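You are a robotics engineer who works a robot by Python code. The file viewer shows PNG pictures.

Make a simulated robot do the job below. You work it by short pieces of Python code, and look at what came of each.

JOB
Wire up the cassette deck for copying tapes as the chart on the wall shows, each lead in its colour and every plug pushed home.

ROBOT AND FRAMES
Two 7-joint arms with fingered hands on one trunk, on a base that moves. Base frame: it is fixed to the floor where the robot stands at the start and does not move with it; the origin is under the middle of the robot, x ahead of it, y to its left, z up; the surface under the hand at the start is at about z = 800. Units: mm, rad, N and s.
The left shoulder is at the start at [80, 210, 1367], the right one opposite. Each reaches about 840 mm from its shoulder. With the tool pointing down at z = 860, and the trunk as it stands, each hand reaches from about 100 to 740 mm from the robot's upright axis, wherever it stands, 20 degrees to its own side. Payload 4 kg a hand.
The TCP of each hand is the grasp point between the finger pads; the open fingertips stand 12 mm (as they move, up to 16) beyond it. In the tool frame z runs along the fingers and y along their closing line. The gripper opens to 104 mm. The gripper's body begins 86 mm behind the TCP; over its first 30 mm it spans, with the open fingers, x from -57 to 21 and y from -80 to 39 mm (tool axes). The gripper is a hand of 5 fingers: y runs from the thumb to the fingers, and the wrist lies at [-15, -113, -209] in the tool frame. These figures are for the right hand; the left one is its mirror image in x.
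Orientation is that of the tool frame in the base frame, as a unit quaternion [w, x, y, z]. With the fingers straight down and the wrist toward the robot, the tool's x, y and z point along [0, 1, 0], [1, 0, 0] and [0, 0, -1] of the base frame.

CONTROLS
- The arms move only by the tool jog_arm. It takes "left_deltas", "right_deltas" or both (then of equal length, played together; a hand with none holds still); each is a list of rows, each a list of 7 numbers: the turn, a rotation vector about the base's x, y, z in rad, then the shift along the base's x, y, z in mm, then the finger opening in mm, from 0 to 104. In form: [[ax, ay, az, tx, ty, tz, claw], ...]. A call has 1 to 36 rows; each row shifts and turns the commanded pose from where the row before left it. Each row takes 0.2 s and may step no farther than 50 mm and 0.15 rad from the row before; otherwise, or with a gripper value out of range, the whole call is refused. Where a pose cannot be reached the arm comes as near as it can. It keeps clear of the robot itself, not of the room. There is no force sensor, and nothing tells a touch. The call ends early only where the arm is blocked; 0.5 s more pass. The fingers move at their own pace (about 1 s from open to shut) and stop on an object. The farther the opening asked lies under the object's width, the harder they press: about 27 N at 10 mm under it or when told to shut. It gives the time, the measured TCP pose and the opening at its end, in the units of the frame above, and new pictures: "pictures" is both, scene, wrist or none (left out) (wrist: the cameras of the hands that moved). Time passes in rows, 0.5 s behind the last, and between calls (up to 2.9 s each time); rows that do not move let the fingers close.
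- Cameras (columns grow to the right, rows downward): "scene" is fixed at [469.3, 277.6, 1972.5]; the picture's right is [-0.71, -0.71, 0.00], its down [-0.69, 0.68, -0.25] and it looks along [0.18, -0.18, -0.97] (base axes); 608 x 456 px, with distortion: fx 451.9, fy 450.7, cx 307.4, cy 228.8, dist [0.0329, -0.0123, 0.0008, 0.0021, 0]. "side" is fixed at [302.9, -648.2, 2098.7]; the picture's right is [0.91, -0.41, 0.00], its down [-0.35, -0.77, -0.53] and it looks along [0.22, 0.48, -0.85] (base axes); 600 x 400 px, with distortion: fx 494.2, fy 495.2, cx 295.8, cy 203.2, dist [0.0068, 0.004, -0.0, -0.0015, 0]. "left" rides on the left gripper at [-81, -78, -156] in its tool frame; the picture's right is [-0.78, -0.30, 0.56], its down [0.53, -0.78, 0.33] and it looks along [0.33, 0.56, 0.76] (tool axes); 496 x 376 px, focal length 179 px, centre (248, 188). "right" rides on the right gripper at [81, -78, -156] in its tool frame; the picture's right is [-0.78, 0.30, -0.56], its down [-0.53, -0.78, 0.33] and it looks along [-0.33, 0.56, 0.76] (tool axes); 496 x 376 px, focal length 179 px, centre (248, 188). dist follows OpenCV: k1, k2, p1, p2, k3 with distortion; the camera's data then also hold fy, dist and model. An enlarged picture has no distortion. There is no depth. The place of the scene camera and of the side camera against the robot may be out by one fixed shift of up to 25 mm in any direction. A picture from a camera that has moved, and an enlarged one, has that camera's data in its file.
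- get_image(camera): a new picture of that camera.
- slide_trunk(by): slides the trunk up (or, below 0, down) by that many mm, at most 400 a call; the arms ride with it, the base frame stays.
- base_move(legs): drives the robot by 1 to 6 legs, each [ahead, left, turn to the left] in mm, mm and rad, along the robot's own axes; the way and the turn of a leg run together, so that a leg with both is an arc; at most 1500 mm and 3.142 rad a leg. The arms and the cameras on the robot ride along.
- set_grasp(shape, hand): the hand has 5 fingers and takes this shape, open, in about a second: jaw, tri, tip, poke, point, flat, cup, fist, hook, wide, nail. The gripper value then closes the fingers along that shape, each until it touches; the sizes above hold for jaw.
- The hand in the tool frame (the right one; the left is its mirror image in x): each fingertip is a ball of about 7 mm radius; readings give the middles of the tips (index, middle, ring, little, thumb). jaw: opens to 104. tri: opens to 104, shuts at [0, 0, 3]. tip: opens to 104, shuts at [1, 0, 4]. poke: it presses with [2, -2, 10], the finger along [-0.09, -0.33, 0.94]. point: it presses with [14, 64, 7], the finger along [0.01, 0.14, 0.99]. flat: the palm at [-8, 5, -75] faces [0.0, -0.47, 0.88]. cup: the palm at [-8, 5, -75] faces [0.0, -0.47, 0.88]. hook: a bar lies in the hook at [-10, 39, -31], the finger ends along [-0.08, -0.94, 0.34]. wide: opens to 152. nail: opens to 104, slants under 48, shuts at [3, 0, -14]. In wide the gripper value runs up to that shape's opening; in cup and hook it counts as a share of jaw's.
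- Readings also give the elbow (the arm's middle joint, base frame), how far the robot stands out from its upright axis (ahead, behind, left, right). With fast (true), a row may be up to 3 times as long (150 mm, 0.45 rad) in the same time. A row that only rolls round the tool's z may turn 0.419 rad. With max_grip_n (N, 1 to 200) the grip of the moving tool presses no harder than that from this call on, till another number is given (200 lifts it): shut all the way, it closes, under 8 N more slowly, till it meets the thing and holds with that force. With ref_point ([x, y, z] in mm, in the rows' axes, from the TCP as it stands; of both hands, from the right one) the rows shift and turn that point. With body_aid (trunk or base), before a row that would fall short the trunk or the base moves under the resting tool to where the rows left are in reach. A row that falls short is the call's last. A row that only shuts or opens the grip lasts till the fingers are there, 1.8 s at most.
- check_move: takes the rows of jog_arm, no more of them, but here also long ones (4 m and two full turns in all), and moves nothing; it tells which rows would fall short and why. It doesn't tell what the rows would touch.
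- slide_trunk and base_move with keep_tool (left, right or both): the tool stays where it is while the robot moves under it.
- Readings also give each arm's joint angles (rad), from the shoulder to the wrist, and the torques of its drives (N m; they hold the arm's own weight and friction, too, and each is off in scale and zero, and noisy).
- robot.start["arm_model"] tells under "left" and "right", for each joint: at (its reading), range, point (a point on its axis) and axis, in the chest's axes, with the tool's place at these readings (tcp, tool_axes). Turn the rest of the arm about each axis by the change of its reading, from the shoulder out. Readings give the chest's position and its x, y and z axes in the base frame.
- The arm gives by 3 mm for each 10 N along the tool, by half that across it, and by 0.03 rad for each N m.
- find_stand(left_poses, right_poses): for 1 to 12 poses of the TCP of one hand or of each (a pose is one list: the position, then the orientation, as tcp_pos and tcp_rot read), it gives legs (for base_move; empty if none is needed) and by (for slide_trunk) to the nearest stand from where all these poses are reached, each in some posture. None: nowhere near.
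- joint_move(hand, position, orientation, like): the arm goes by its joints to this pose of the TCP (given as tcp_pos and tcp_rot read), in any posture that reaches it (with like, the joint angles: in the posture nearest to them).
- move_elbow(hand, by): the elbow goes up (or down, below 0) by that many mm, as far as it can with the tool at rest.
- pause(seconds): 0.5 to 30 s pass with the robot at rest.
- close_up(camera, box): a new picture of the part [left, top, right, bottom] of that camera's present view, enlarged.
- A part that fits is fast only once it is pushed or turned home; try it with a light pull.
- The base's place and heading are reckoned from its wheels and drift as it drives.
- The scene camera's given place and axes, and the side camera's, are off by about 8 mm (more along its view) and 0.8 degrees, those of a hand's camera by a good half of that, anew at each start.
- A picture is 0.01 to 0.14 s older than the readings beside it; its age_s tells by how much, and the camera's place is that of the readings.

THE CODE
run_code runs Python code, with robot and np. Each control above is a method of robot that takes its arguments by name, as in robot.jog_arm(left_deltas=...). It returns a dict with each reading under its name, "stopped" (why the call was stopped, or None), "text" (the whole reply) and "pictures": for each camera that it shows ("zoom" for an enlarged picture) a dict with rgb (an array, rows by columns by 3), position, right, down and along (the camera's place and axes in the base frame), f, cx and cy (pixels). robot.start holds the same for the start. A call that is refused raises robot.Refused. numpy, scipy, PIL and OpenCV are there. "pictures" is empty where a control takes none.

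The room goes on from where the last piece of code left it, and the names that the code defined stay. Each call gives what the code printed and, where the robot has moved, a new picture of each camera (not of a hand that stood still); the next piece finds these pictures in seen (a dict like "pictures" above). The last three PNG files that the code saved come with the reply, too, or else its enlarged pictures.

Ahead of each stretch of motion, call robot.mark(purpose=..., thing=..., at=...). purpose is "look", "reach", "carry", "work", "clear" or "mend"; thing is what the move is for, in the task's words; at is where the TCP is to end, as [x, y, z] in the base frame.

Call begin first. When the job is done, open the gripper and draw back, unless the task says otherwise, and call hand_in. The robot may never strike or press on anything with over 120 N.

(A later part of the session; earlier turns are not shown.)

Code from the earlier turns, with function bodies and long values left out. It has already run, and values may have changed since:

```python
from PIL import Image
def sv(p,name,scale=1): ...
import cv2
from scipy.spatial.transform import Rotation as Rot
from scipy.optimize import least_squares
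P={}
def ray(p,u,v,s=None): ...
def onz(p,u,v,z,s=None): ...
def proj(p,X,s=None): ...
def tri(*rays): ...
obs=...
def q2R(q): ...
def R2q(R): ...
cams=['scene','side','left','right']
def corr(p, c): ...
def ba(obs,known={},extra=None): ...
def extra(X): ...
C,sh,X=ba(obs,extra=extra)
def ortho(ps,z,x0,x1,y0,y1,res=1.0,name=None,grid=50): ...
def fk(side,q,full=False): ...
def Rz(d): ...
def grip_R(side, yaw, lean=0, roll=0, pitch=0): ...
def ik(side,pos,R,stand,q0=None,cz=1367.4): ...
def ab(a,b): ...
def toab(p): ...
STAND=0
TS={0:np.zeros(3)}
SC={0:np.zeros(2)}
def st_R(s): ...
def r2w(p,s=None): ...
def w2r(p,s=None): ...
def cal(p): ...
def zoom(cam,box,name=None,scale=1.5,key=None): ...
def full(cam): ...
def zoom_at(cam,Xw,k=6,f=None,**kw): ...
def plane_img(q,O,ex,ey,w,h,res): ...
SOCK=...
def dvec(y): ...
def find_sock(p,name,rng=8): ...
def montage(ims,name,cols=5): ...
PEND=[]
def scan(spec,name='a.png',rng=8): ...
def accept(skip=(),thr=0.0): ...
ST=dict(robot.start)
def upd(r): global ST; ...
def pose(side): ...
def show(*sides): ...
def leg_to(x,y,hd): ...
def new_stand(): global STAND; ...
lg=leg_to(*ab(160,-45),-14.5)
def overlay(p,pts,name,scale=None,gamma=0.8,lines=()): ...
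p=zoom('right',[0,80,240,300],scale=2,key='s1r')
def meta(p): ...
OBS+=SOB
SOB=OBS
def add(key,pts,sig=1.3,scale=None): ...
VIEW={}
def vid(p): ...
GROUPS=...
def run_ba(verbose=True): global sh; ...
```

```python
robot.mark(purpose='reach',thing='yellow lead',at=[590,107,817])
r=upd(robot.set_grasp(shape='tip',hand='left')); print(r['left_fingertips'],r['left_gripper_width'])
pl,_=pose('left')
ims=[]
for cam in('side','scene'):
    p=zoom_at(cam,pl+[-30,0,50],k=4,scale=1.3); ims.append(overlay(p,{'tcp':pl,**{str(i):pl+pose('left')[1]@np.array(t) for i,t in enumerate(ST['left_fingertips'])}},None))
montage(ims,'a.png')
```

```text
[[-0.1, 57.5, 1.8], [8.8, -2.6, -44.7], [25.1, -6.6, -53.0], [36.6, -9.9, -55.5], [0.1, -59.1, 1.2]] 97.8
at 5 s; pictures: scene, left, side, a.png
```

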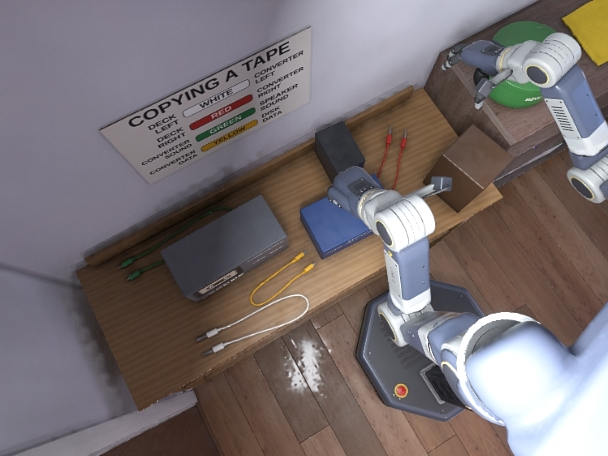

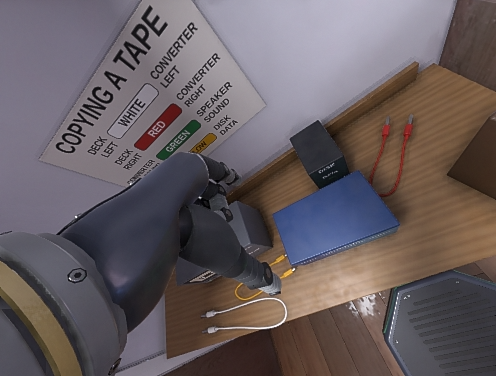

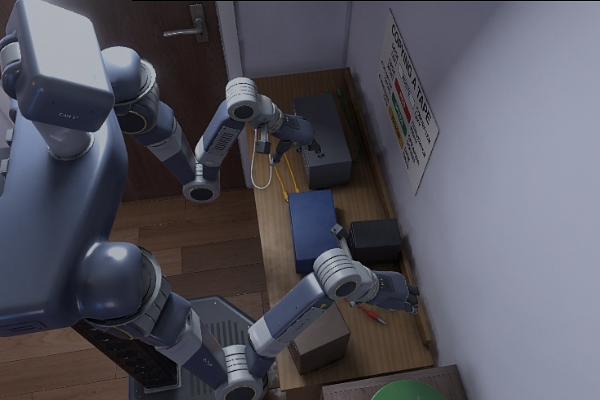

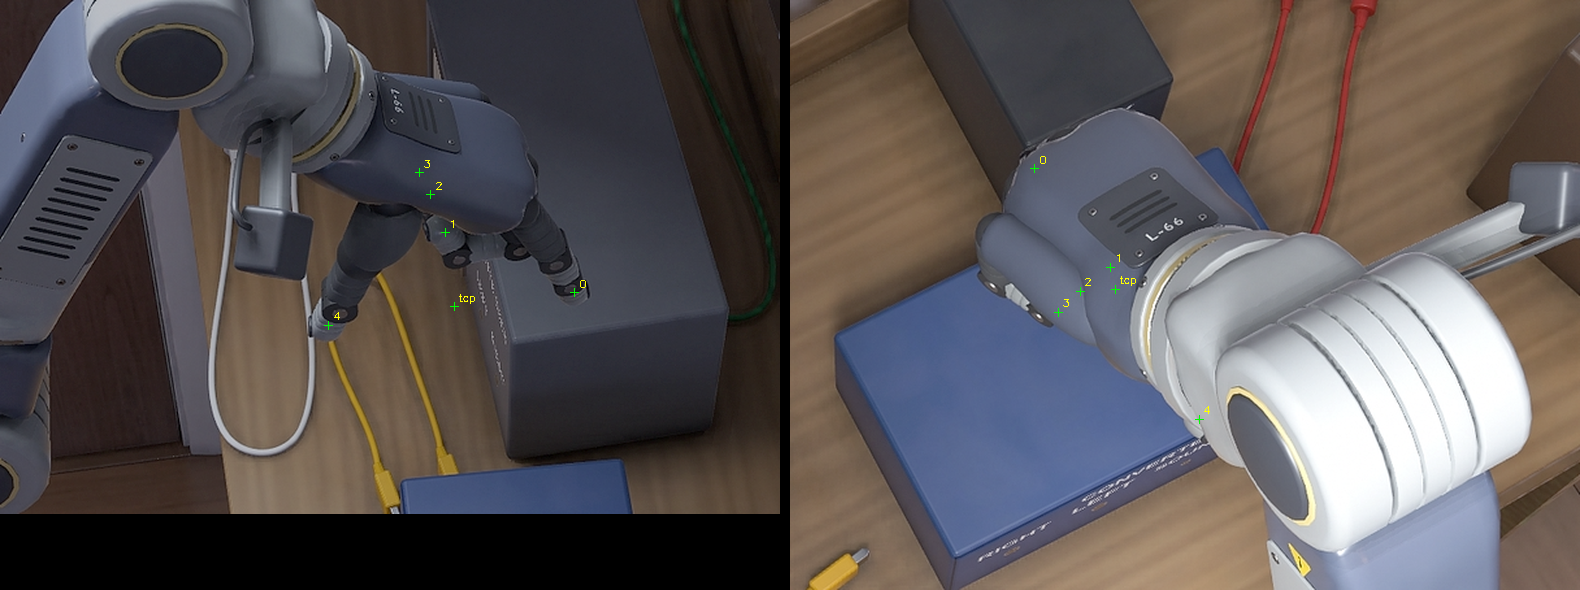

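```python
pl,Rl=pose('left')
def tool_hit(p,u,v,side,axis,val):
    o,d=ray(cal(p),u,v); t,R=pose(side); o=R.T@(o-t); d=R.T@d
    return o+d*(val-o[axis])/d[axis]
p=zoom_at('side',pl+[0,0,30],k=6,scale=1.5,key='tmp1'); a=overlay(p,{'tcp':pl},None,gamma=0.55)
def grid_lines(side,x):
    t,R=pose(side); L=[]
    for z in(-20,-40,-60): L.append(([t+R@[x,-20,z],t+R@[x,60,z]],(255,0,0)))
    for y in(0,20,40): L.append(([t+R@[x,y,0],t+R@[x,y,-80]],(0,255,255)))
    return L
a=overlay(p,{'tcp':pl},None,gamma=0.55,lines=grid_lines('left',10))
p=zoom_at('left',pl+Rl@[10,20,-20],k=4,scale=1.6,key='tmp2'); b=overlay(p,{'tcp':pl,**{str(i):pl+Rl@np.array(t) for i,t in enumerate(ST['left_fingertips'])}},None,gamma=0.6)
montage([a,b],'a.png')
```

```text
at 9 s; pictures: a.png
```

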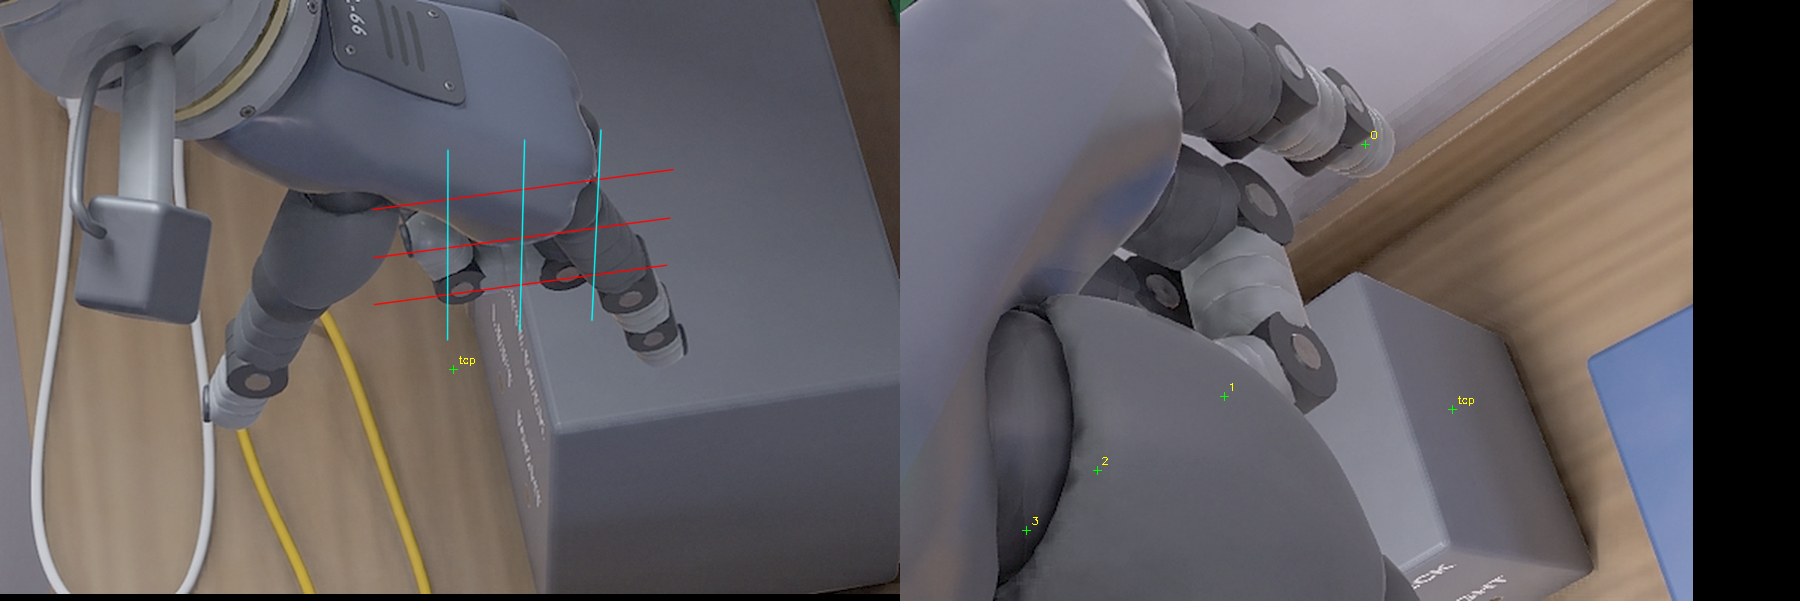

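```python
from scipy.spatial.transform import Slerp
from scipy.interpolate import PchipInterpolator
GR={'left':104.,'right':104.}
def traj(side,wps,v=40,w=0.13,n=None,start=None):
    # wps: (pos,R,opening) in world; smooth path through them
    p0,R0=start or pose(side); Ps=[p0];Rs=[R0];Gs=[GR[side]]
    for p,R,g in wps:
        Ps.append(Ps[-1] if p is None else np.array(p,float)); Rs.append(Rs[-1] if R is None else R); Gs.append(Gs[-1] if g is None else g)
    rot=Rot.from_matrix(np.array(Rs)); Ps=np.array(Ps)
    seg=[max(np.linalg.norm(Ps[i+1]-Ps[i])/v,(rot[i+1]*rot[i].inv()).magnitude()/w,0.3) for i in range(len(wps))]
    s=np.r_[0,np.cumsum(seg)]
    fp=PchipInterpolator(s,Ps) if len(s)>2 else (lambda t:Ps[0]+np.outer(t/s[-1],Ps[1]-Ps[0]))
    N=n or int(np.ceil(s[-1]*1.0+ (1.5 if s[-1]>1.5 else 0)))
    while True:
        wts=np.ones(N)
        if N>=4: wts[0]=wts[-1]=0.45
        if N>=8: wts[0]=wts[-1]=0.35; wts[1]=wts[-2]=0.8
        t=np.clip(np.r_[0,np.cumsum(wts)/wts.sum()]*s[-1],0,s[-1])
        pp=fp(t); rr=Slerp(s,rot)(t); gg=np.interp(t,s,Gs); Q=st_R(STAND).T
        rows=[[*(Q@(rr[i+1]*rr[i].inv()).as_rotvec()),*(Q@(pp[i+1]-pp[i])),gg[i+1]] for i in range(N)]
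        a=np.array(rows)
        if np.linalg.norm(a[:,3:6],axis=1).max()<49 and np.linalg.norm(a[:,:3],axis=1).max()<0.147: break
        N+=1
    return [[float(x) for x in r] for r in rows]
def play(left=None,right=None,**kw):
    if left and right:
        n=max(len(left),len(right)); left=left+[[0]*6+[left[-1][6]]]*(n-len(left)); right=right+[[0]*6+[right[-1][6]]]*(n-len(right))
    n=len(left or right)
    for i in range(0,n,36):
        a={}
        if left: a['left_deltas']=left[i:i+36]
        if right: a['right_deltas']=right[i:i+36]
        r=upd(robot.jog_arm(pictures='none',**a,**kw))
        if r.get('stopped'): print(r['text']); break
    if left: GR['left']=left[-1][6]
    if right: GR['right']=right[-1][6]
    return r
def check(left=None,right=None):
    a={}
    if left and right:
        n=max(len(left),len(right)); left=left+[[0]*6+[left[-1][6]]]*(n-len(left)); right=right+[[0]*6+[right[-1][6]]]*(n-len(right))
    if left: a['left_deltas']=left[:36]
    if right: a['right_deltas']=right[:36]
    t=robot.check_move(**a)['text']; print(len(left or right),'rows:',t); return t
def rel(side,d,n=1,g=None,rv=(0,0,0)):
    Q=st_R(STAND).T; g=GR[side] if g is None else g
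    return [[*map(float,Q@np.array(rv,float)/n),*map(float,Q@np.array(d,float)/n),float(g)]]*n
Ry=grip_R('left',-96,32)
rows=traj('left',[([588,95,960],Ry,45),([588,109,865],Ry,36)])
check(left=rows)
```

```text
10 rows: every row is in reach
left fingertips at the last pose, as now bent (base frame): [[648.0, 96.0, 864.0], [590.0, 136.0, 901.0], [588.0, 154.0, 899.0], [589.0, 168.0, 898.0], [531.0, 109.0, 864.0]]
at 11 s; pictures: scene, side
```

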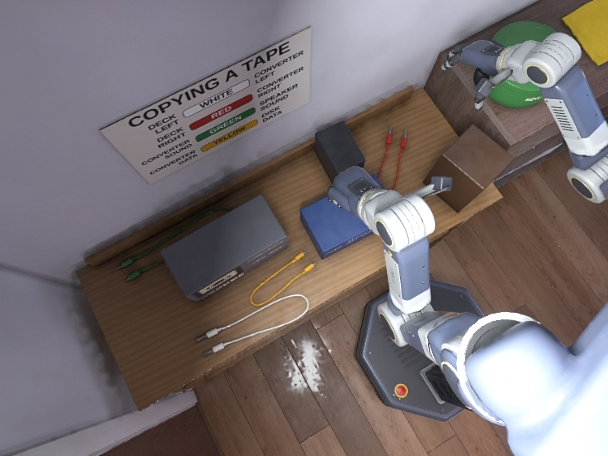

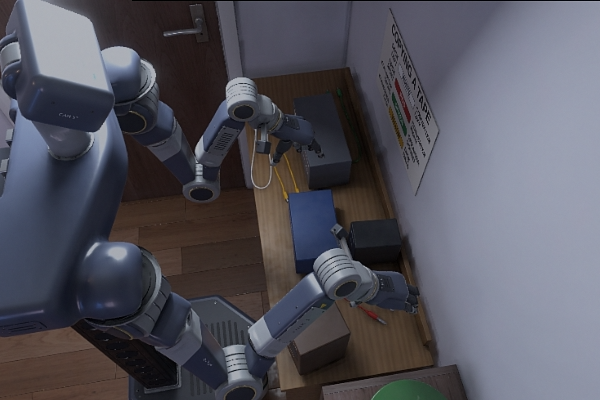

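```python
robot.mark(purpose='reach',thing='yellow lead',at=[588,109,865])
play(left=rows[:6]); show('left')
scan({'left':['deck_L','deck_R','conv_R','conv_L','conv_S','conv_D']},'a.png'); accept(thr=0.7)
p=zoom('left',[150,60,400,250],scale=2,key='s1l2'); overlay(p,X,'b.png')
play(left=rows[6:]); show('left'); print(ST['left_fingertips'])
scan({'left':['deck_L','deck_R','conv_R','conv_L','conv_S','conv_D']},'a.png'); accept(thr=0.7)
p=zoom_at('left',[610,100,812],k=4,scale=2,key='s1l3'); overlay(p,X,'c.png')
```

```text
left [586.59  87.38 978.9 ] z [-0.05 -0.48 -0.88] y [ 0.99 -0.12  0.  ] w 49.5 q [ 0.3  -0.1   0.4   1.89  0.75 -1.42 -0.36] el [226.3, 88.6, 1071.9]
t 14.4 base [142.7, -81.4, -0.256] chest [145.2, -84.0, 1366.8]
0 left deck_L 0.20 [3.5 5. ]
1 left deck_R 0.22 [ 6.  -4.2]
2 left conv_R 0.84 [-3.  -4.2]
3 left conv_L 0.84 [-2.7 -4.6]
4 left conv_S 0.80 [-2.3 -5. ]
5 left conv_D 0.84 [-1.9 -5.4]
left [587.94 105.78 864.3 ] z [-0.06 -0.53 -0.85] y [ 0.99 -0.11 -0.  ] w 32.9 q [ 0.34 -0.08  0.44  1.46  0.87 -1.21 -0.68] el [230.9, 86.6, 1068.0]
t 15.7 base [142.7, -81.4, -0.256] chest [145.3, -83.8, 1366.8]
[[0.0, 24.6, 4.1], [8.8, -3.3, -47.1], [25.2, -6.8, -56.2], [36.6, -8.2, -61.9], [-0.9, -26.0, 3.3]]
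0 left deck_L 0.25 [-0.5  3.4]
1 left deck_R 0.27 [5.8 8. ]
2 left conv_R 0.82 [-3.7 -1.5]
3 left conv_L 0.82 [-3.9 -1.6]
4 left conv_S 0.84 [-4.  -1.7]
5 left conv_D 0.84 [-4.3 -1.7]
at 16 s; pictures: scene, left, side, b.png, a.png, c.png
```

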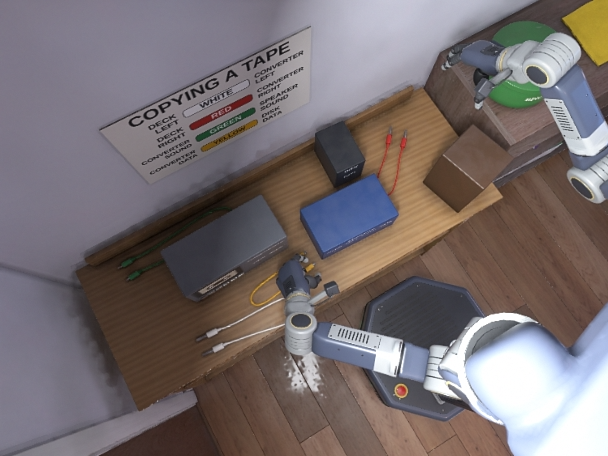

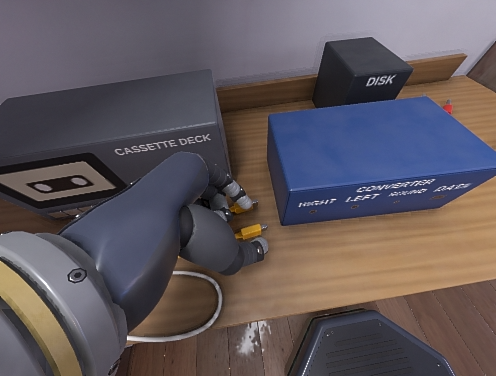

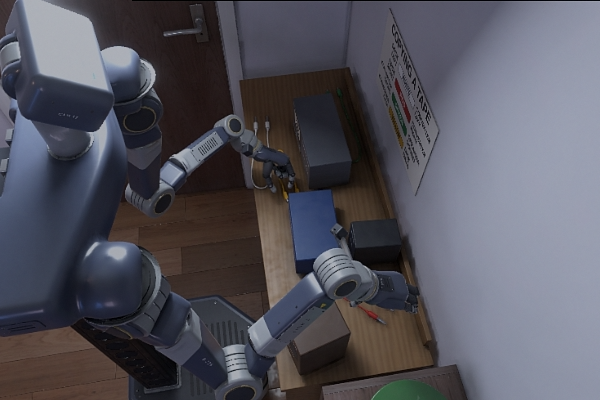

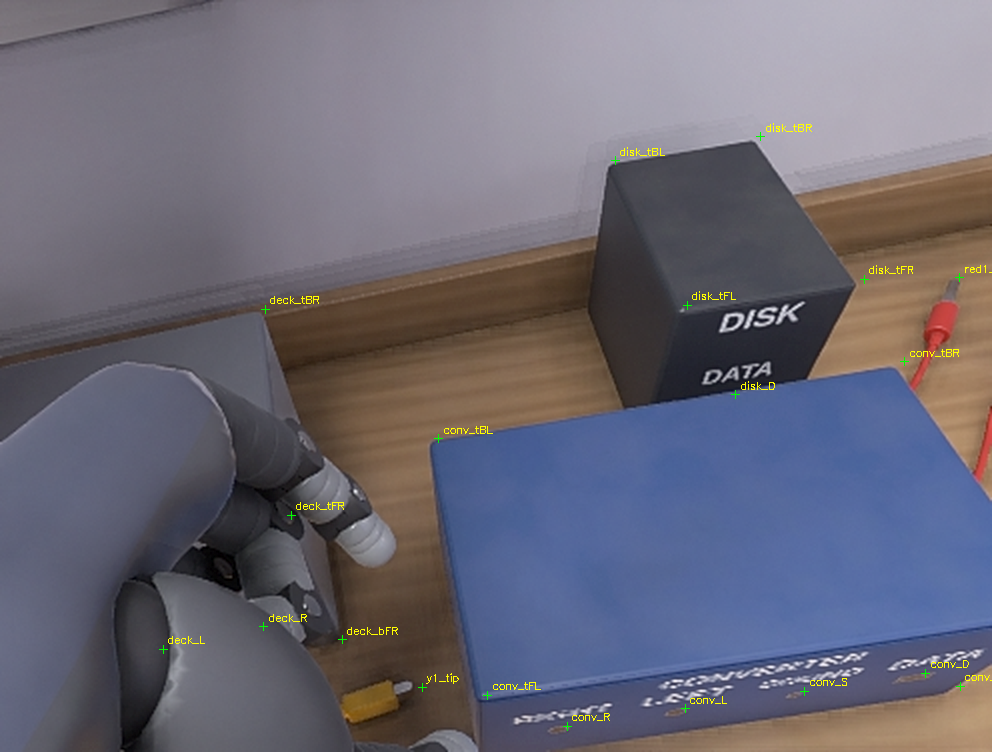

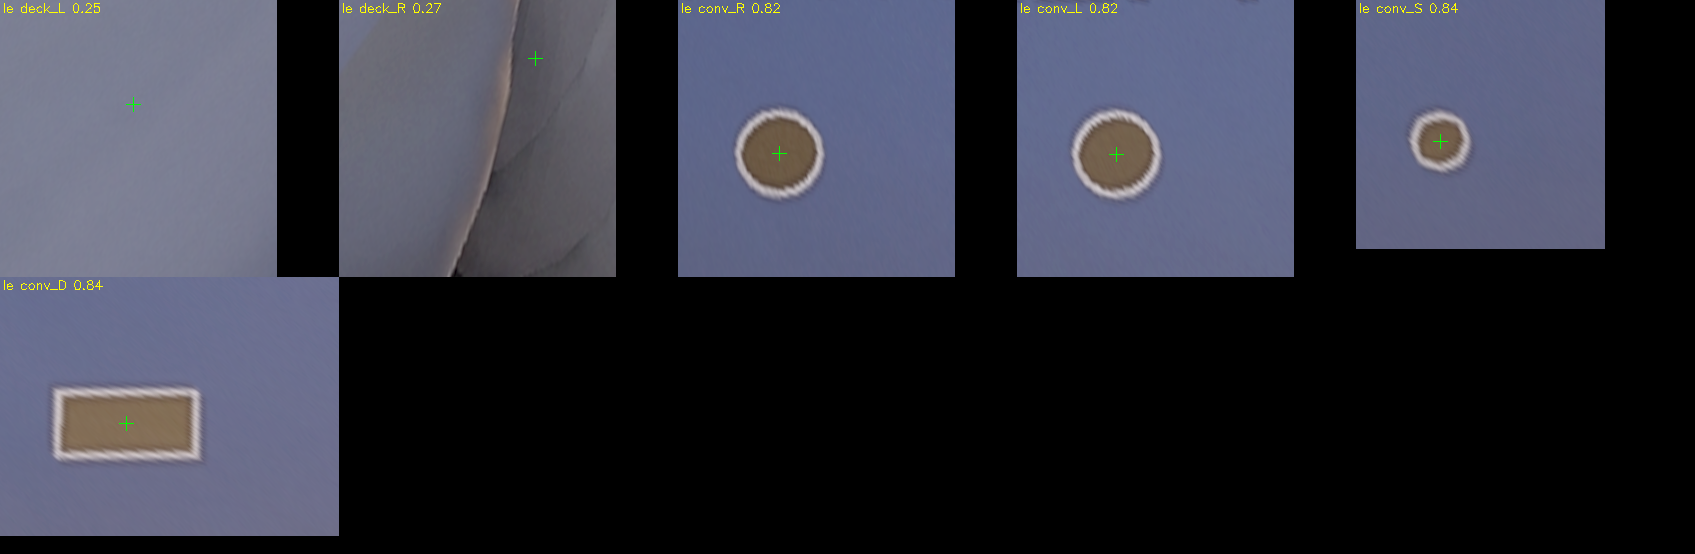

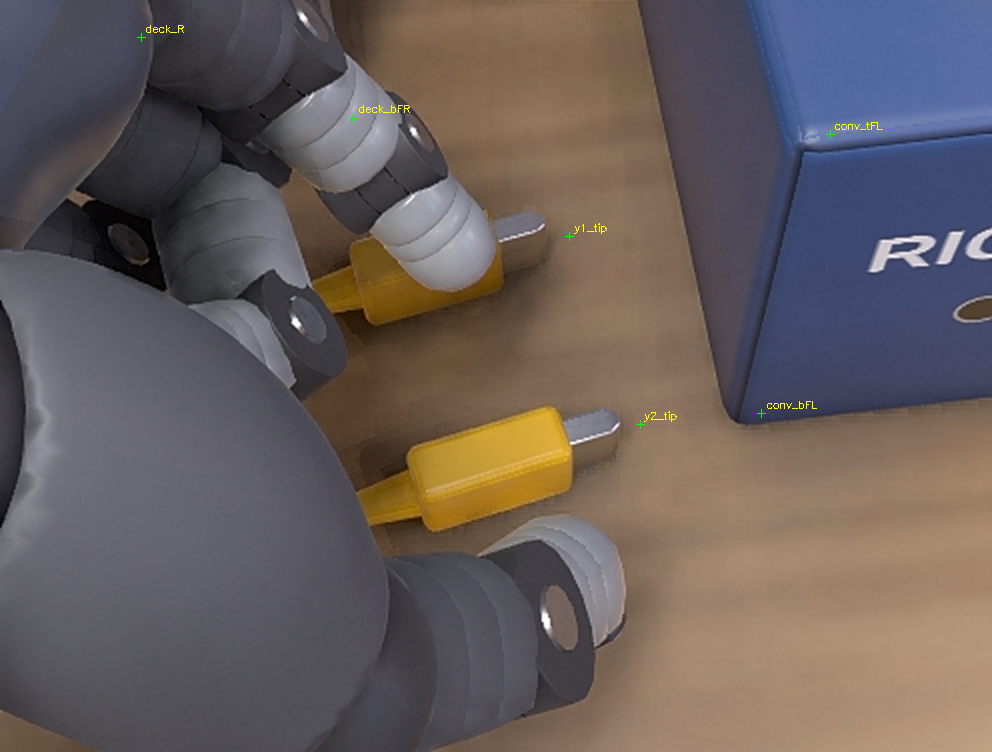

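```python
add('s1l2',{'disk_tBL':(609,165),'disk_tBR':(753,141),'disk_tFR':(856,285),'disk_tFL':(680,312),'conv_tBL':(430,444),'conv_tBR':(895,367),'conv_tFL':(477,702),'deck_tBR':(260,314)})
add('s1l3',{'conv_tFL':(803,150)},sig=3)
run_ba()
def cal(p):
    c=C[p['cam']]+VIEW.get(vid(p),0); q=corr(p,c)
    if p['cam'] in('scene','side'): q['position']=q['position']+sh
    else:
        s=p.get('stand',0); q['position']=r2w(q['position'],s)
        for k in('right','down','along'): q[k]=st_R(s)@q[k]
    return q
def tips(side):
    t,R=pose(side); return [t+R@np.array(x) for x in ST[side+'_fingertips']]
def box_lines(c,d,L,W,H,up=(0,0,1)):
    d=np.array(d,float);u=np.array(up,float);u=u-d*(u@d);u/=np.linalg.norm(u);l=np.cross(u,d); out=[]
    V=lambda i,j,k:np.array(c)+d*L/2*i+l*W/2*j+u*H/2*k
    for s in(1,-1):
        out.append([V(1,1,s),V(1,-1,s),V(-1,-1,s),V(-1,1,s),V(1,1,s)])
        for t in(1,-1): out.append([V(s,t,1),V(s,t,-1)])
    return out
ims=[]
cy2=np.array([595.0,103.5,814.]); cy1=np.array([634.5,98.5,814.])
L=[(l,(0,255,0)) for c,y in((cy2,-97),(cy1,-98)) for l in box_lines(c,dvec(y),25,10,17)]
T=tips('left')
ims=[overlay(P['s1l3'],{'i':T[0],'t':T[4],'bFL':X['conv_bFL']},None,lines=L),overlay(P['ly'],{},None,lines=L),overlay(P['scy'],{},None,lines=L)]
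montage(ims,'a.png',2)
```

```text
socket rms mm 0.05
{'scene': array([ 1.7, -0.3, -8.9,  9.6,  3.3,  4.2]), 'side': array([ 0.5,  3. ,  3. , -0.1, -2.9, -0.4]), 'left': array([ 1.6,  0.4,  5.3, -3.2, -3.9,  4.9]), 'right': array([ 0.1,  1.8,  4.5, -0.7, -0.7, -2.1])} [-11.67 -21.35   3.01] TS [-1.45  2.73  3.11]
{'deck_L': array([695.2, 182.8, 839.3]), 'deck_R': array([683.4, 134.2, 839.2]), 'conv_R': array([578.9,  30.4, 837.8]), 'conv_L': array([563.4, -17.3, 837.8]), 'conv_S': array([547.9, -64.9, 837.8]), 'conv_D': array([ 532.5, -112.5,  837.8]), 'disk_D': array([ 692.3, -146.4,  838.9])}
table z 802.0977936294379 tips z 804.5799024243598
at 16 s; pictures: a.png
```

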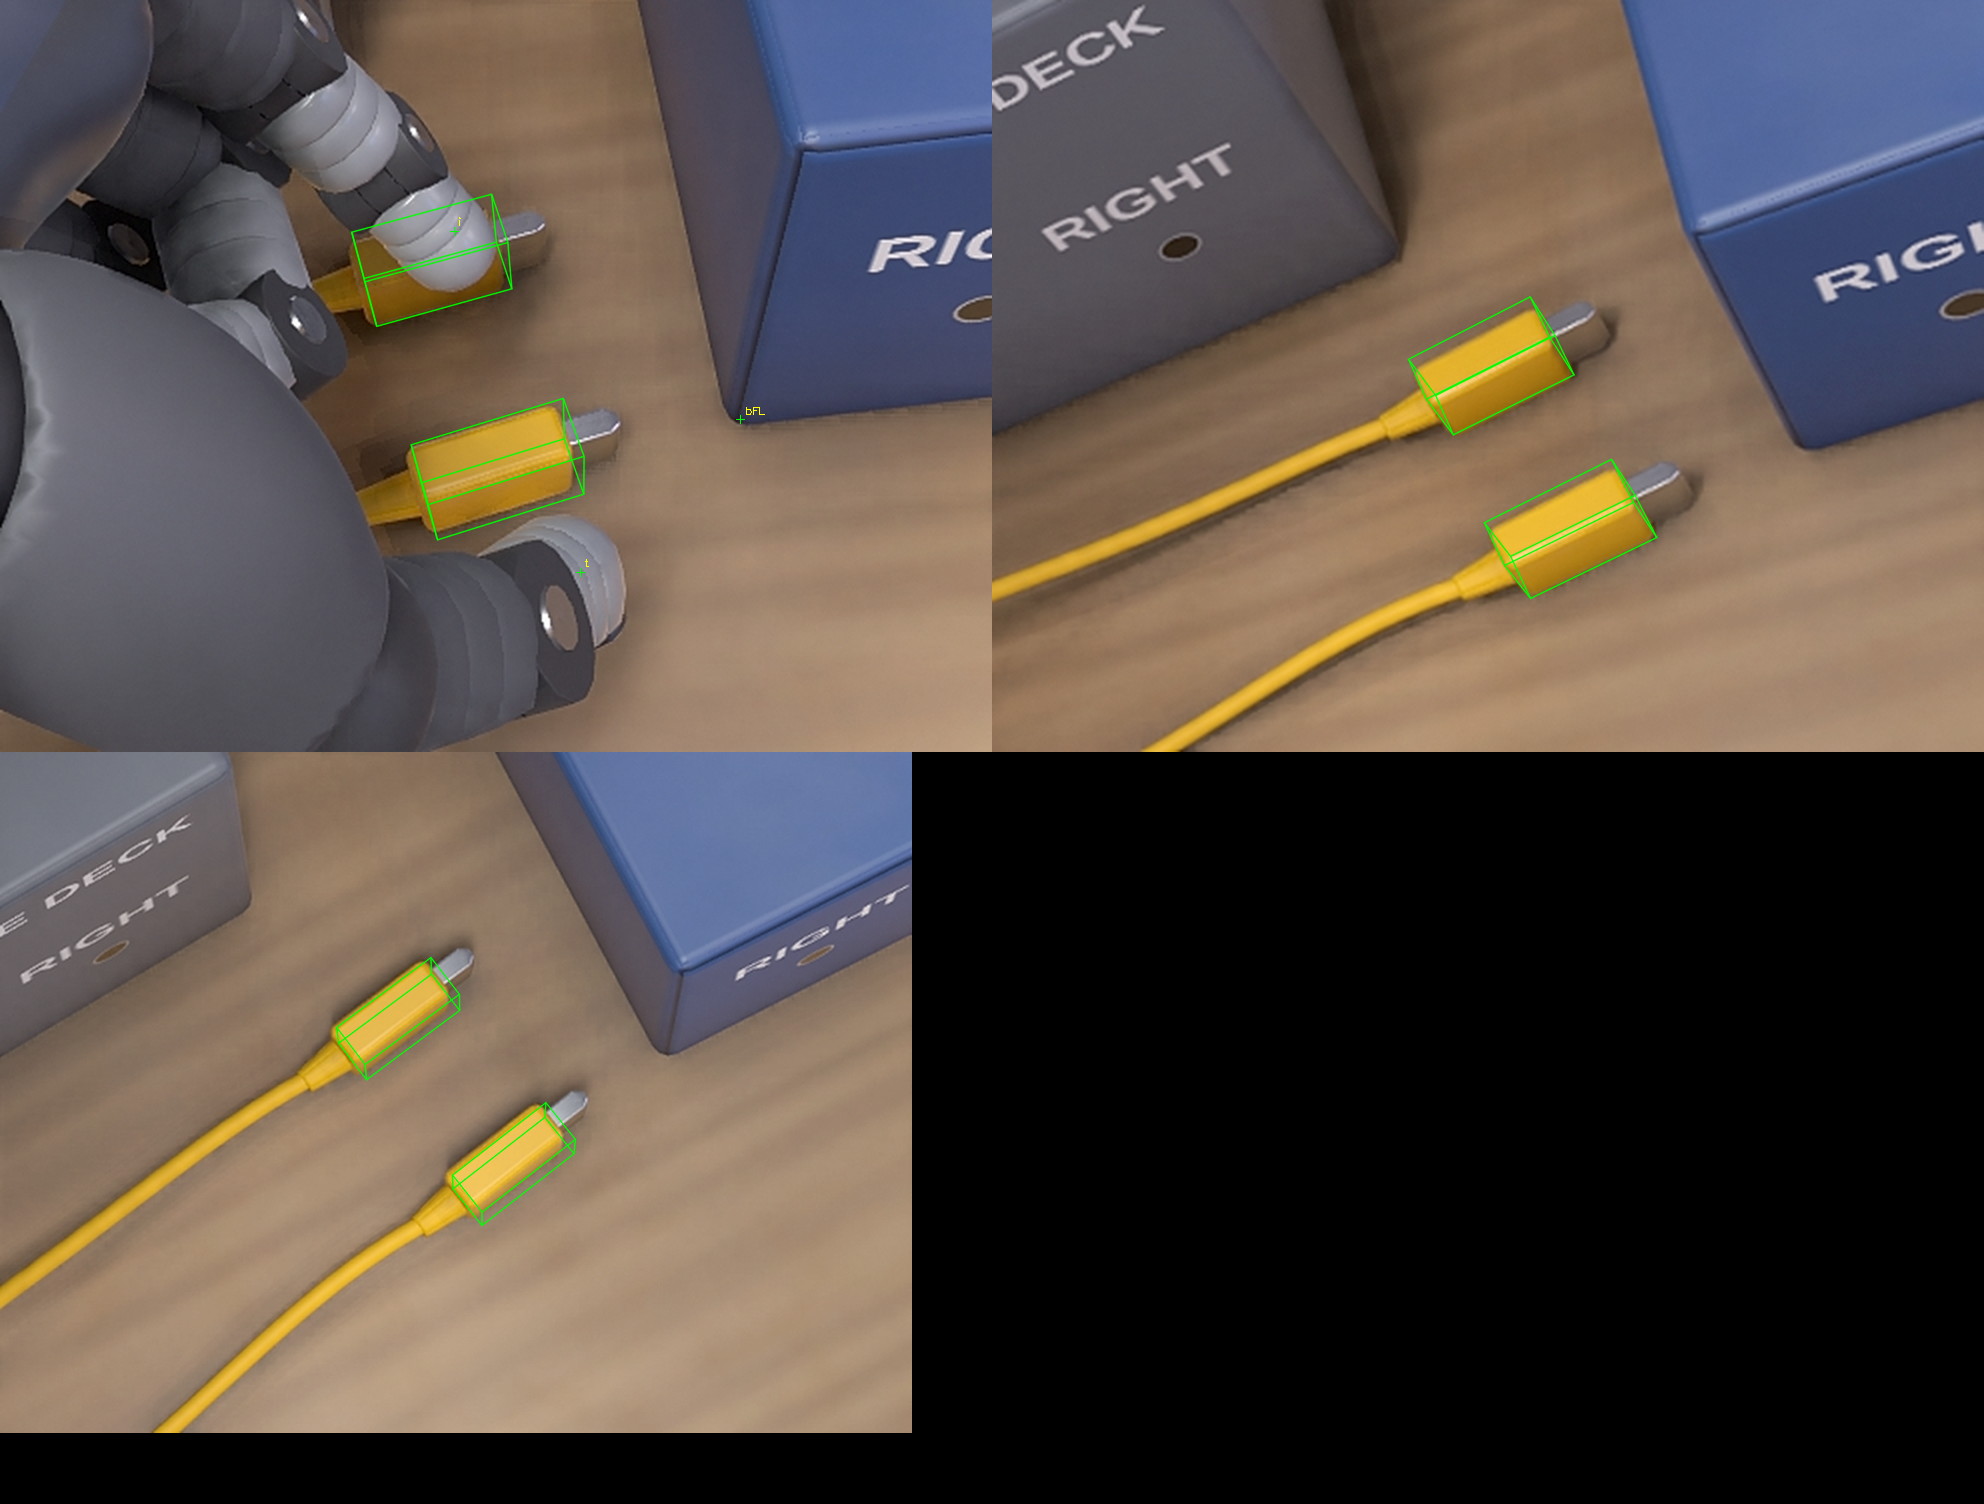

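```python
T=tips('left'); ims=[]
for cam in('side','scene'):
    p=zoom_at(cam,pose('left')[0],k=8,scale=1.5,key='t_'+cam); ims.append(overlay(p,{'i':T[0],'t':T[4]},None,gamma=.55))
p=zoom_at('left',pose('left')[0],k=6,scale=1.8,key='t_left'); ims.append(overlay(p,{'i':T[0],'t':T[4]},None,gamma=.7))
montage(ims,'a.png',2); print([i.shape for i in ims])
```

```text
[(594, 900, 3), (681, 912, 3), (676, 892, 3)]
at 16 s; pictures: a.png
```

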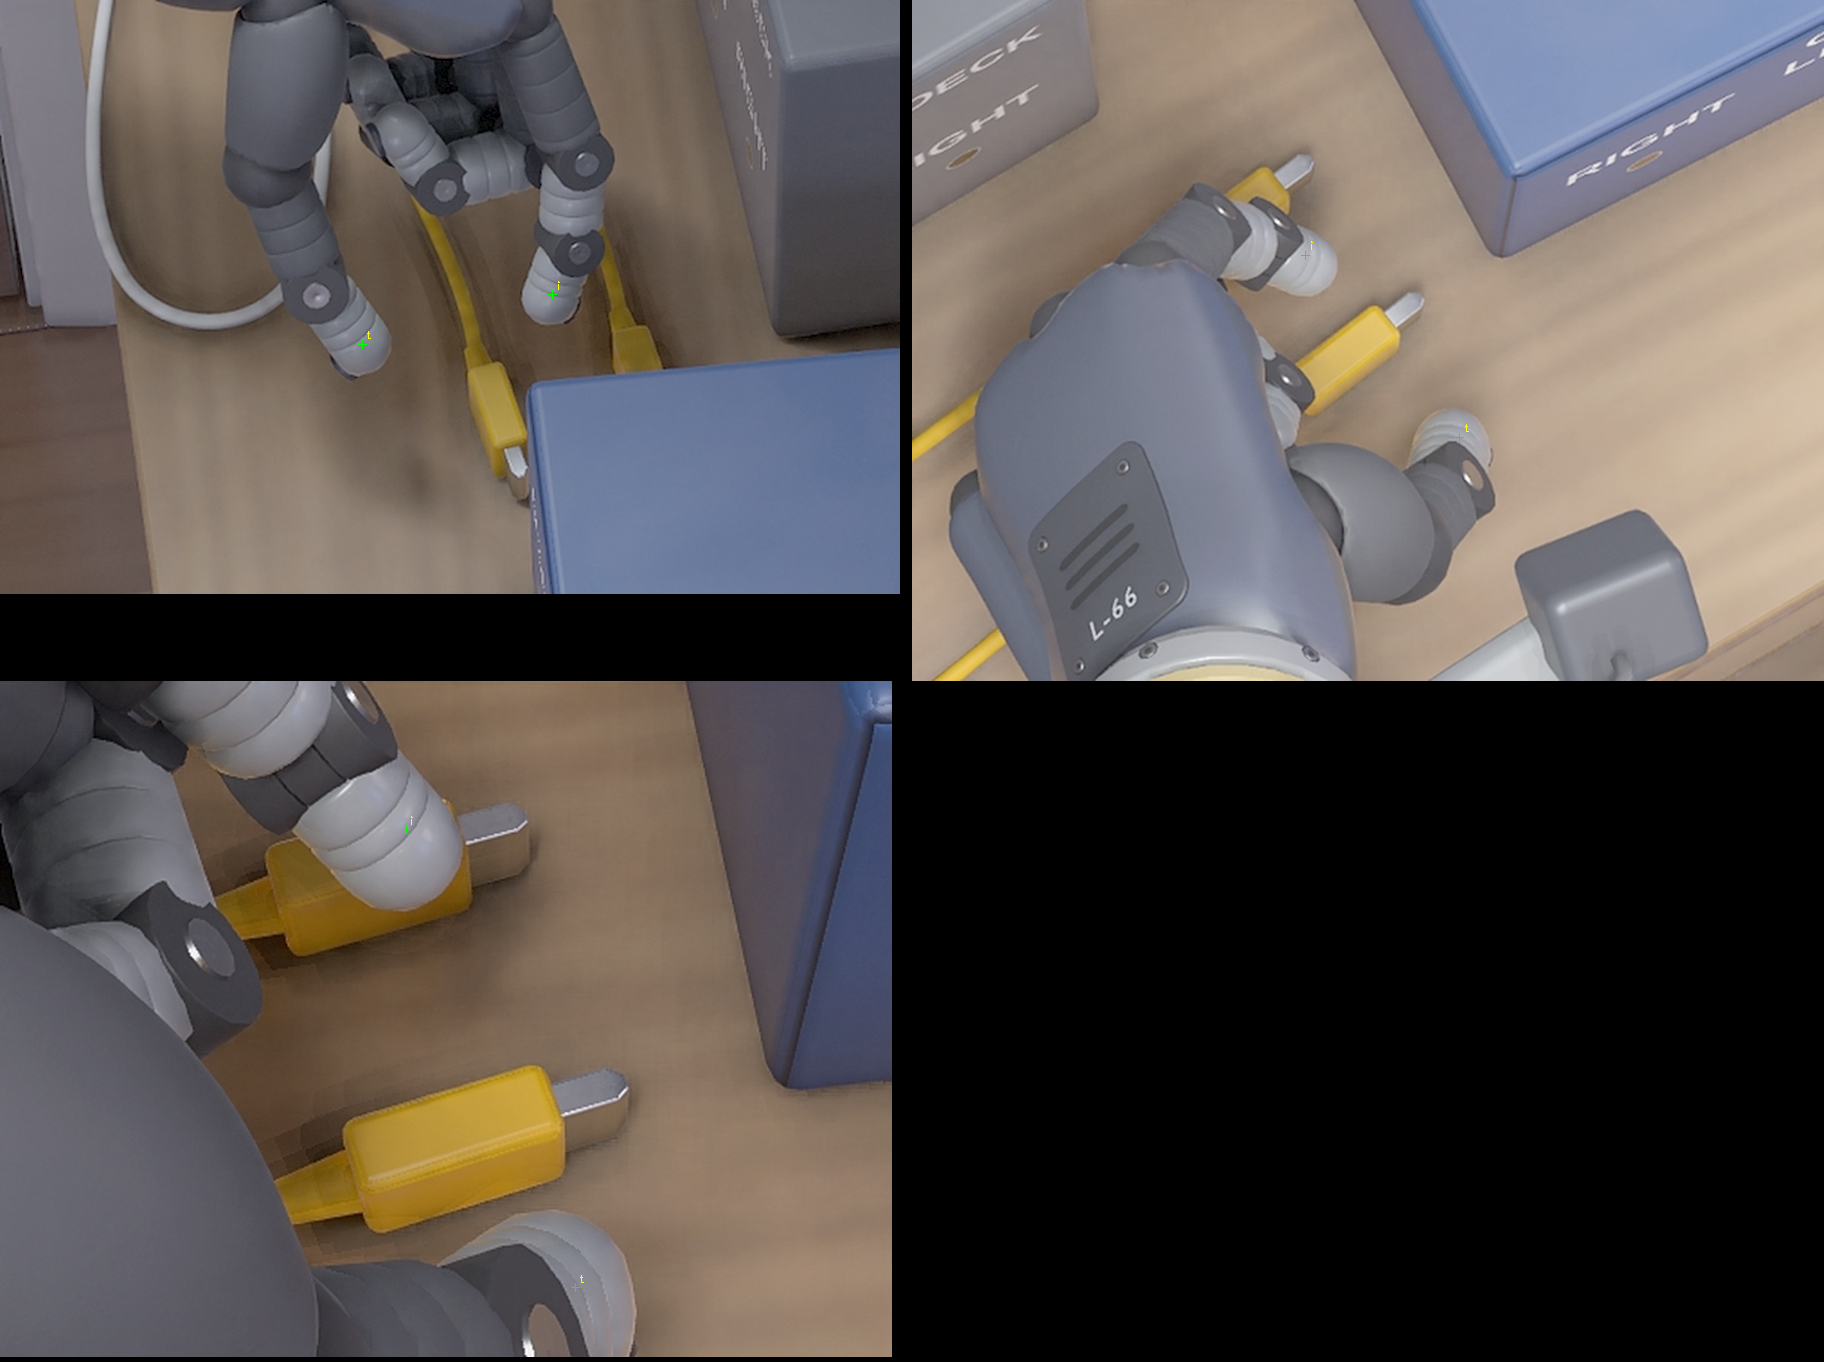

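```python
import inspect
TOBS=[]  # (meta, point in reading frame, stand, uv, sigma mm)
def add_tip(key,side,i,uv,sig=0.7):
    t=np.array(ST[side+'_tcp_pos'])+q2R(ST[side+'_tcp_rot'])@np.array(ST[side+'_fingertips'][i]); TOBS.append((meta(P[key]),t,STAND,np.array(uv,float),sig))
def tip_res(Cc,T,shv):
    out=[]
    for p,t,s,uv,sig in TOBS:
        q=corr(p,Cc[cams.index(p['cam'])])
        if p['cam'] in('scene','side'):
            q['position']=q['position']+shv; c=np.r_[SC[s],0]; t=Rot.from_rotvec([0,0,T[s][2]]).apply(t-c)+c+np.r_[T[s][:2],0]
        out.append((proj(q,t)-uv)/p['scale']/p['f']*((t-q['position'])@q['along'])/sig)
    return out
def run_ba(verbose=True):
    global sh
    names=sorted({o[0] for o in OBS}); ni={k:i for i,k in enumerate(names)}
    views=sorted({vid(o[1]) for o in OBS if o[1]['cam'] in('left','right')}); vi={k:i for i,k in enumerate(views)}
    nS=STAND; oS=27; oV=oS+3*nS; oX=oV+6*len(views)
    x0=np.zeros(oX+3*len(names)); k6=np.array([1,1,1,.001,.001,.001])
    for i,c in enumerate(cams): x0[6*i:6*i+6]=C[c]/k6
    x0[24:27]=sh
    for s in range(1,nS+1): x0[oS+3*(s-1):oS+3*s]=TS[s]/[1,1,.001]
    for k,i in vi.items(): x0[oV+6*i:oV+6*i+6]=VIEW.get(k,np.zeros(6))/k6
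    for k in names: x0[oX+3*ni[k]:oX+3*ni[k]+3]=X[k]
    A=np.array([np.stack([o[1]['right'],o[1]['down'],o[1]['along']],1) for o in OBS]); U,_,Vt=np.linalg.svd(A); A=U@Vt
    pos=np.array([o[1]['position'] for o in OBS],float); ci=np.array([cams.index(o[1]['cam']) for o in OBS]); hand=ci>=2
    si=np.array([o[1].get('stand',0) if h else 0 for o,h in zip(OBS,hand)]); vv=np.array([vi[vid(o[1])] if h else len(views) for o,h in zip(OBS,hand)])
    xi=np.array([ni[o[0]] for o in OBS]); sc=np.array([o[1]['scale'] for o in OBS],float)
    uv=(np.array([o[2] for o in OBS])+.5)/sc[:,None]-.5; sig=np.array([o[3] for o in OBS])/sc
    f=np.array([o[1]['f'] for o in OBS]); cc=np.array([[o[1]['cx'],o[1]['cy']] for o in OBS])
    SCs=np.array([np.r_[SC[s],0] for s in range(nS+1)]); Xp=x0[oX:].copy(); cache={}
    def res(x,rep=False):
        Cc=x[:24].reshape(4,6)*k6; T=np.vstack([np.zeros(3),x[oS:oV].reshape(-1,3)*[1,1,.001]]); V=np.vstack([x[oV:oX].reshape(-1,6)*k6,np.zeros(6)]); XX=x[oX:].reshape(-1,3)
        c=Cc[ci]+V[vv]
        p=pos+np.einsum('nij,nj->ni',A,c[:,:3]); B=A@Rot.from_rotvec(c[:,3:]).as_matrix()
        Rs=Rot.from_rotvec(np.c_[np.zeros((len(si),2)),T[si,2]]).as_matrix()
        p=np.einsum('nij,nj->ni',Rs,p-SCs[si])+SCs[si]+np.c_[T[si,:2],np.zeros(len(si))]+(~hand)[:,None]*x[24:27]; B=Rs@B
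        d=np.einsum('nji,nj->ni',B,XX[xi]-p); e=(f[:,None]*d[:,:2]/d[:,2:]+cc-uv)
        key=x[:oV].tobytes()
        if key not in cache: cache[key]=tip_res(Cc,T,x[24:27])
        if rep:
            mm=np.linalg.norm(e,axis=1)*d[:,2]/f
            for o,m,ee,s_ in zip(OBS,mm,e,sig):
                if np.linalg.norm(ee)/s_>3.5: print('  res',o[0],o[1]['cam'],'%.1f mm'%m)
            so=np.array([o[0] in SOCK for o in OBS]); print('socket rms mm %.2f'%np.sqrt((mm[so]**2).mean()),'view rms',V[:-1].std(0)/k6,'tips',np.array(cache[key]).ravel().round(1))
        out=[(e/sig[:,None]).ravel()]+cache[key]
        for i in range(4):
            s=1 if i<2 else .55; out+=[Cc[i,:3]/(np.array([5,5,8])*s),Cc[i,3:]/(0.009*s)]
        out+=[x[24:27]/12,(np.diff(T,axis=0)/[10,10,.02]).ravel(),(V[:-1]/np.array([.3,.3,.3,.001,.001,.001])).ravel(),(x[oX:]-Xp)/200]
        for g,s in GROUPS:
            z=np.array([XX[ni[k],2] for k in g if k in ni]); out.append((z-z.mean())/s)
        g=[XX[ni[k]] for k in('conv_R','conv_L','conv_S','conv_D') if k in ni]
        if len(g)==4: out+=[(g[1]-(2*g[0]+g[3])/3)/.15,(g[2]-(g[0]+2*g[3])/3)/.15]
        return np.concatenate(out)
    s=least_squares(res,x0,loss='soft_l1',f_scale=2,max_nfev=25); x=s.x
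    if verbose: res(x,True)
    for i,c in enumerate(cams): C[c]=x[6*i:6*i+6]*k6
    sh=x[24:27]
    for s_ in range(1,nS+1): TS[s_]=x[oS+3*(s_-1):oS+3*s_]*[1,1,.001]
    for k in names: X[k]=x[oX+3*ni[k]:oX+3*ni[k]+3]
    for k,i in vi.items(): VIEW[k]=x[oV+6*i:oV+6*i+6]*k6
    if verbose:
        print({c:(C[c]/k6).round(1) for c in cams},sh,'TS',TS[STAND]/[1,1,.001])
        print({k:X[k].round(1) for k in SOCK if k in ni}); print('table z',np.mean([X[k][2] for k in GROUPS[3][0] if k in ni]),'tips z',np.mean([X[k][2] for k in GROUPS[4][0]]))
add_tip('t_side','left',0,(551,297));add_tip('t_side','left',4,(361,347));add_tip('t_scene','left',0,(394,266));add_tip('t_scene','left',4,(541,445));add_tip('t_left','left',0,(402,170));add_tip('t_left','left',4,(560,605),1.2)
run_ba()
# silhouette fit of a coloured plug body
def colmask(rgb,col):
    a=rgb.astype(float); r,g,b=a[...,0],a[...,1],a[...,2]
    if col=='yellow': return (b<0.33*r)&(g>0.5*r)&(r>45)
    if col=='red': return (g<0.5*r)&(b<0.55*r)&(r>45)
    if col=='green': return (g>1.25*r)&(g>1.05*b)&(g>20)
for nm,o in {'y2 blade top tip':[('t_left',629,1085-681),('scy',586,1096-752),('ly',1680-992,468),('t_side',520,473)],'y2 relief end':[('scy',420,1227-752),('ly',1457-992,586),('t_side',474,347)],'y1 relief end':[('scy',306,1082-752),('ly',1383-992,427),('t_side',618,312)],'y1 blade top tip':[('t_left',527,816-681),('scy',472,953-752),('ly',1593-992,308)]}.items():
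    print(nm,*tri(*[ray(cal(P[a]),u,v) for a,u,v in o]))
```

```text
socket rms mm 0.05 view rms [0.2  0.23 0.1  0.54 0.79 0.51] tips [-0.3 -0.3 -0.5 -0.4 -0.9 -1.4  1.1 -0.5 -0.1 -0.5  0.6  1.5]
{'scene': array([ 2.3, -1. , -8.3,  8.4,  2.7,  4.4]), 'side': array([ 0.2,  2.2,  3.6, -0.1, -3.3,  0.3]), 'left': array([ 2.5, -0.9,  4.3, -2.5, -5.3,  5.2]), 'right': array([ 1.4,  1.6,  4. , -0.4, -0.5, -1.5])} [-10.78 -23.05   4.3 ] TS [-1.44  2.79  2.91]
{'deck_L': array([695.6, 181.5, 841.2]), 'deck_R': array([683.7, 133. , 841.1]), 'conv_R': array([579.3,  29.4, 839.4]), 'conv_L': array([563.8, -18.2, 839.4]), 'conv_S': array([548.3, -65.7, 839.5]), 'conv_D': array([ 532.9, -113.2,  839.4]), 'disk_D': array([ 692.5, -147.2,  840.6])}
table z 803.9437086281372 tips z 806.4423810350881
y2 blade top tip [594.86  80.94 815.07] [0.25513072925800806, 0.11652033769641464, 0.6067838545031492, 0.43310472579625436]
y2 relief end [600.86 125.19 810.14] [0.2596450096751151, 0.1735295425086575, 0.1823058252945681]
y1 relief end [640.25 120.32 809.67] [0.282664386385377, 0.4764097570561819, 0.28221305355773274]
y1 blade top tip [633.95  76.17 814.99] [0.3093889036285219, 0.14178384768589464, 0.17652774145481406]
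at 16 s; pictures: none, as the robot has not moved
```

```python
ZT=801.5
yawA=-97.7; dA=dvec(yawA); lA=np.array([-dA[1],dA[0],0]); cA=np.array([597.8,102.7,0]); print(lA)
Ry=grip_R('left',yawA,32)
b=cA-2.2*dA
robot.mark(purpose='work',thing='yellow lead plug, tipped flat',at=list(b-27.5*lA+[0,0,823]))
r1=traj('left',[(b-5*lA+[0,0,845],Ry,36),(b-5*lA+[0,0,823],Ry,36)],v=15)
play(left=r1+rel('left',-22.5*lA,4)); show('left')
p=zoom_at('left',cA+[-10,0,808],k=5,scale=1.8,key='t_left'); a=overlay(p,{},None,gamma=.7)
p=zoom_at('side',cA+[-10,0,808],k=8,scale=1.5,key='t_side'); b_=overlay(p,{},None,gamma=.55)
montage([a,b_],'a.png')
```

```text
[ 0.99 -0.13  0.  ]
left [571.71 111.24 825.7 ] z [-0.07 -0.52 -0.85] y [ 0.99 -0.13  0.  ] w 34.0 q [ 0.36 -0.08  0.46  1.32  0.92 -1.18 -0.85] el [234.0, 85.6, 1068.1]
t 17.9 base [142.7, -81.4, -0.256] chest [145.1, -83.9, 1366.8]
at 18 s; pictures: scene, left, side, a.png
```

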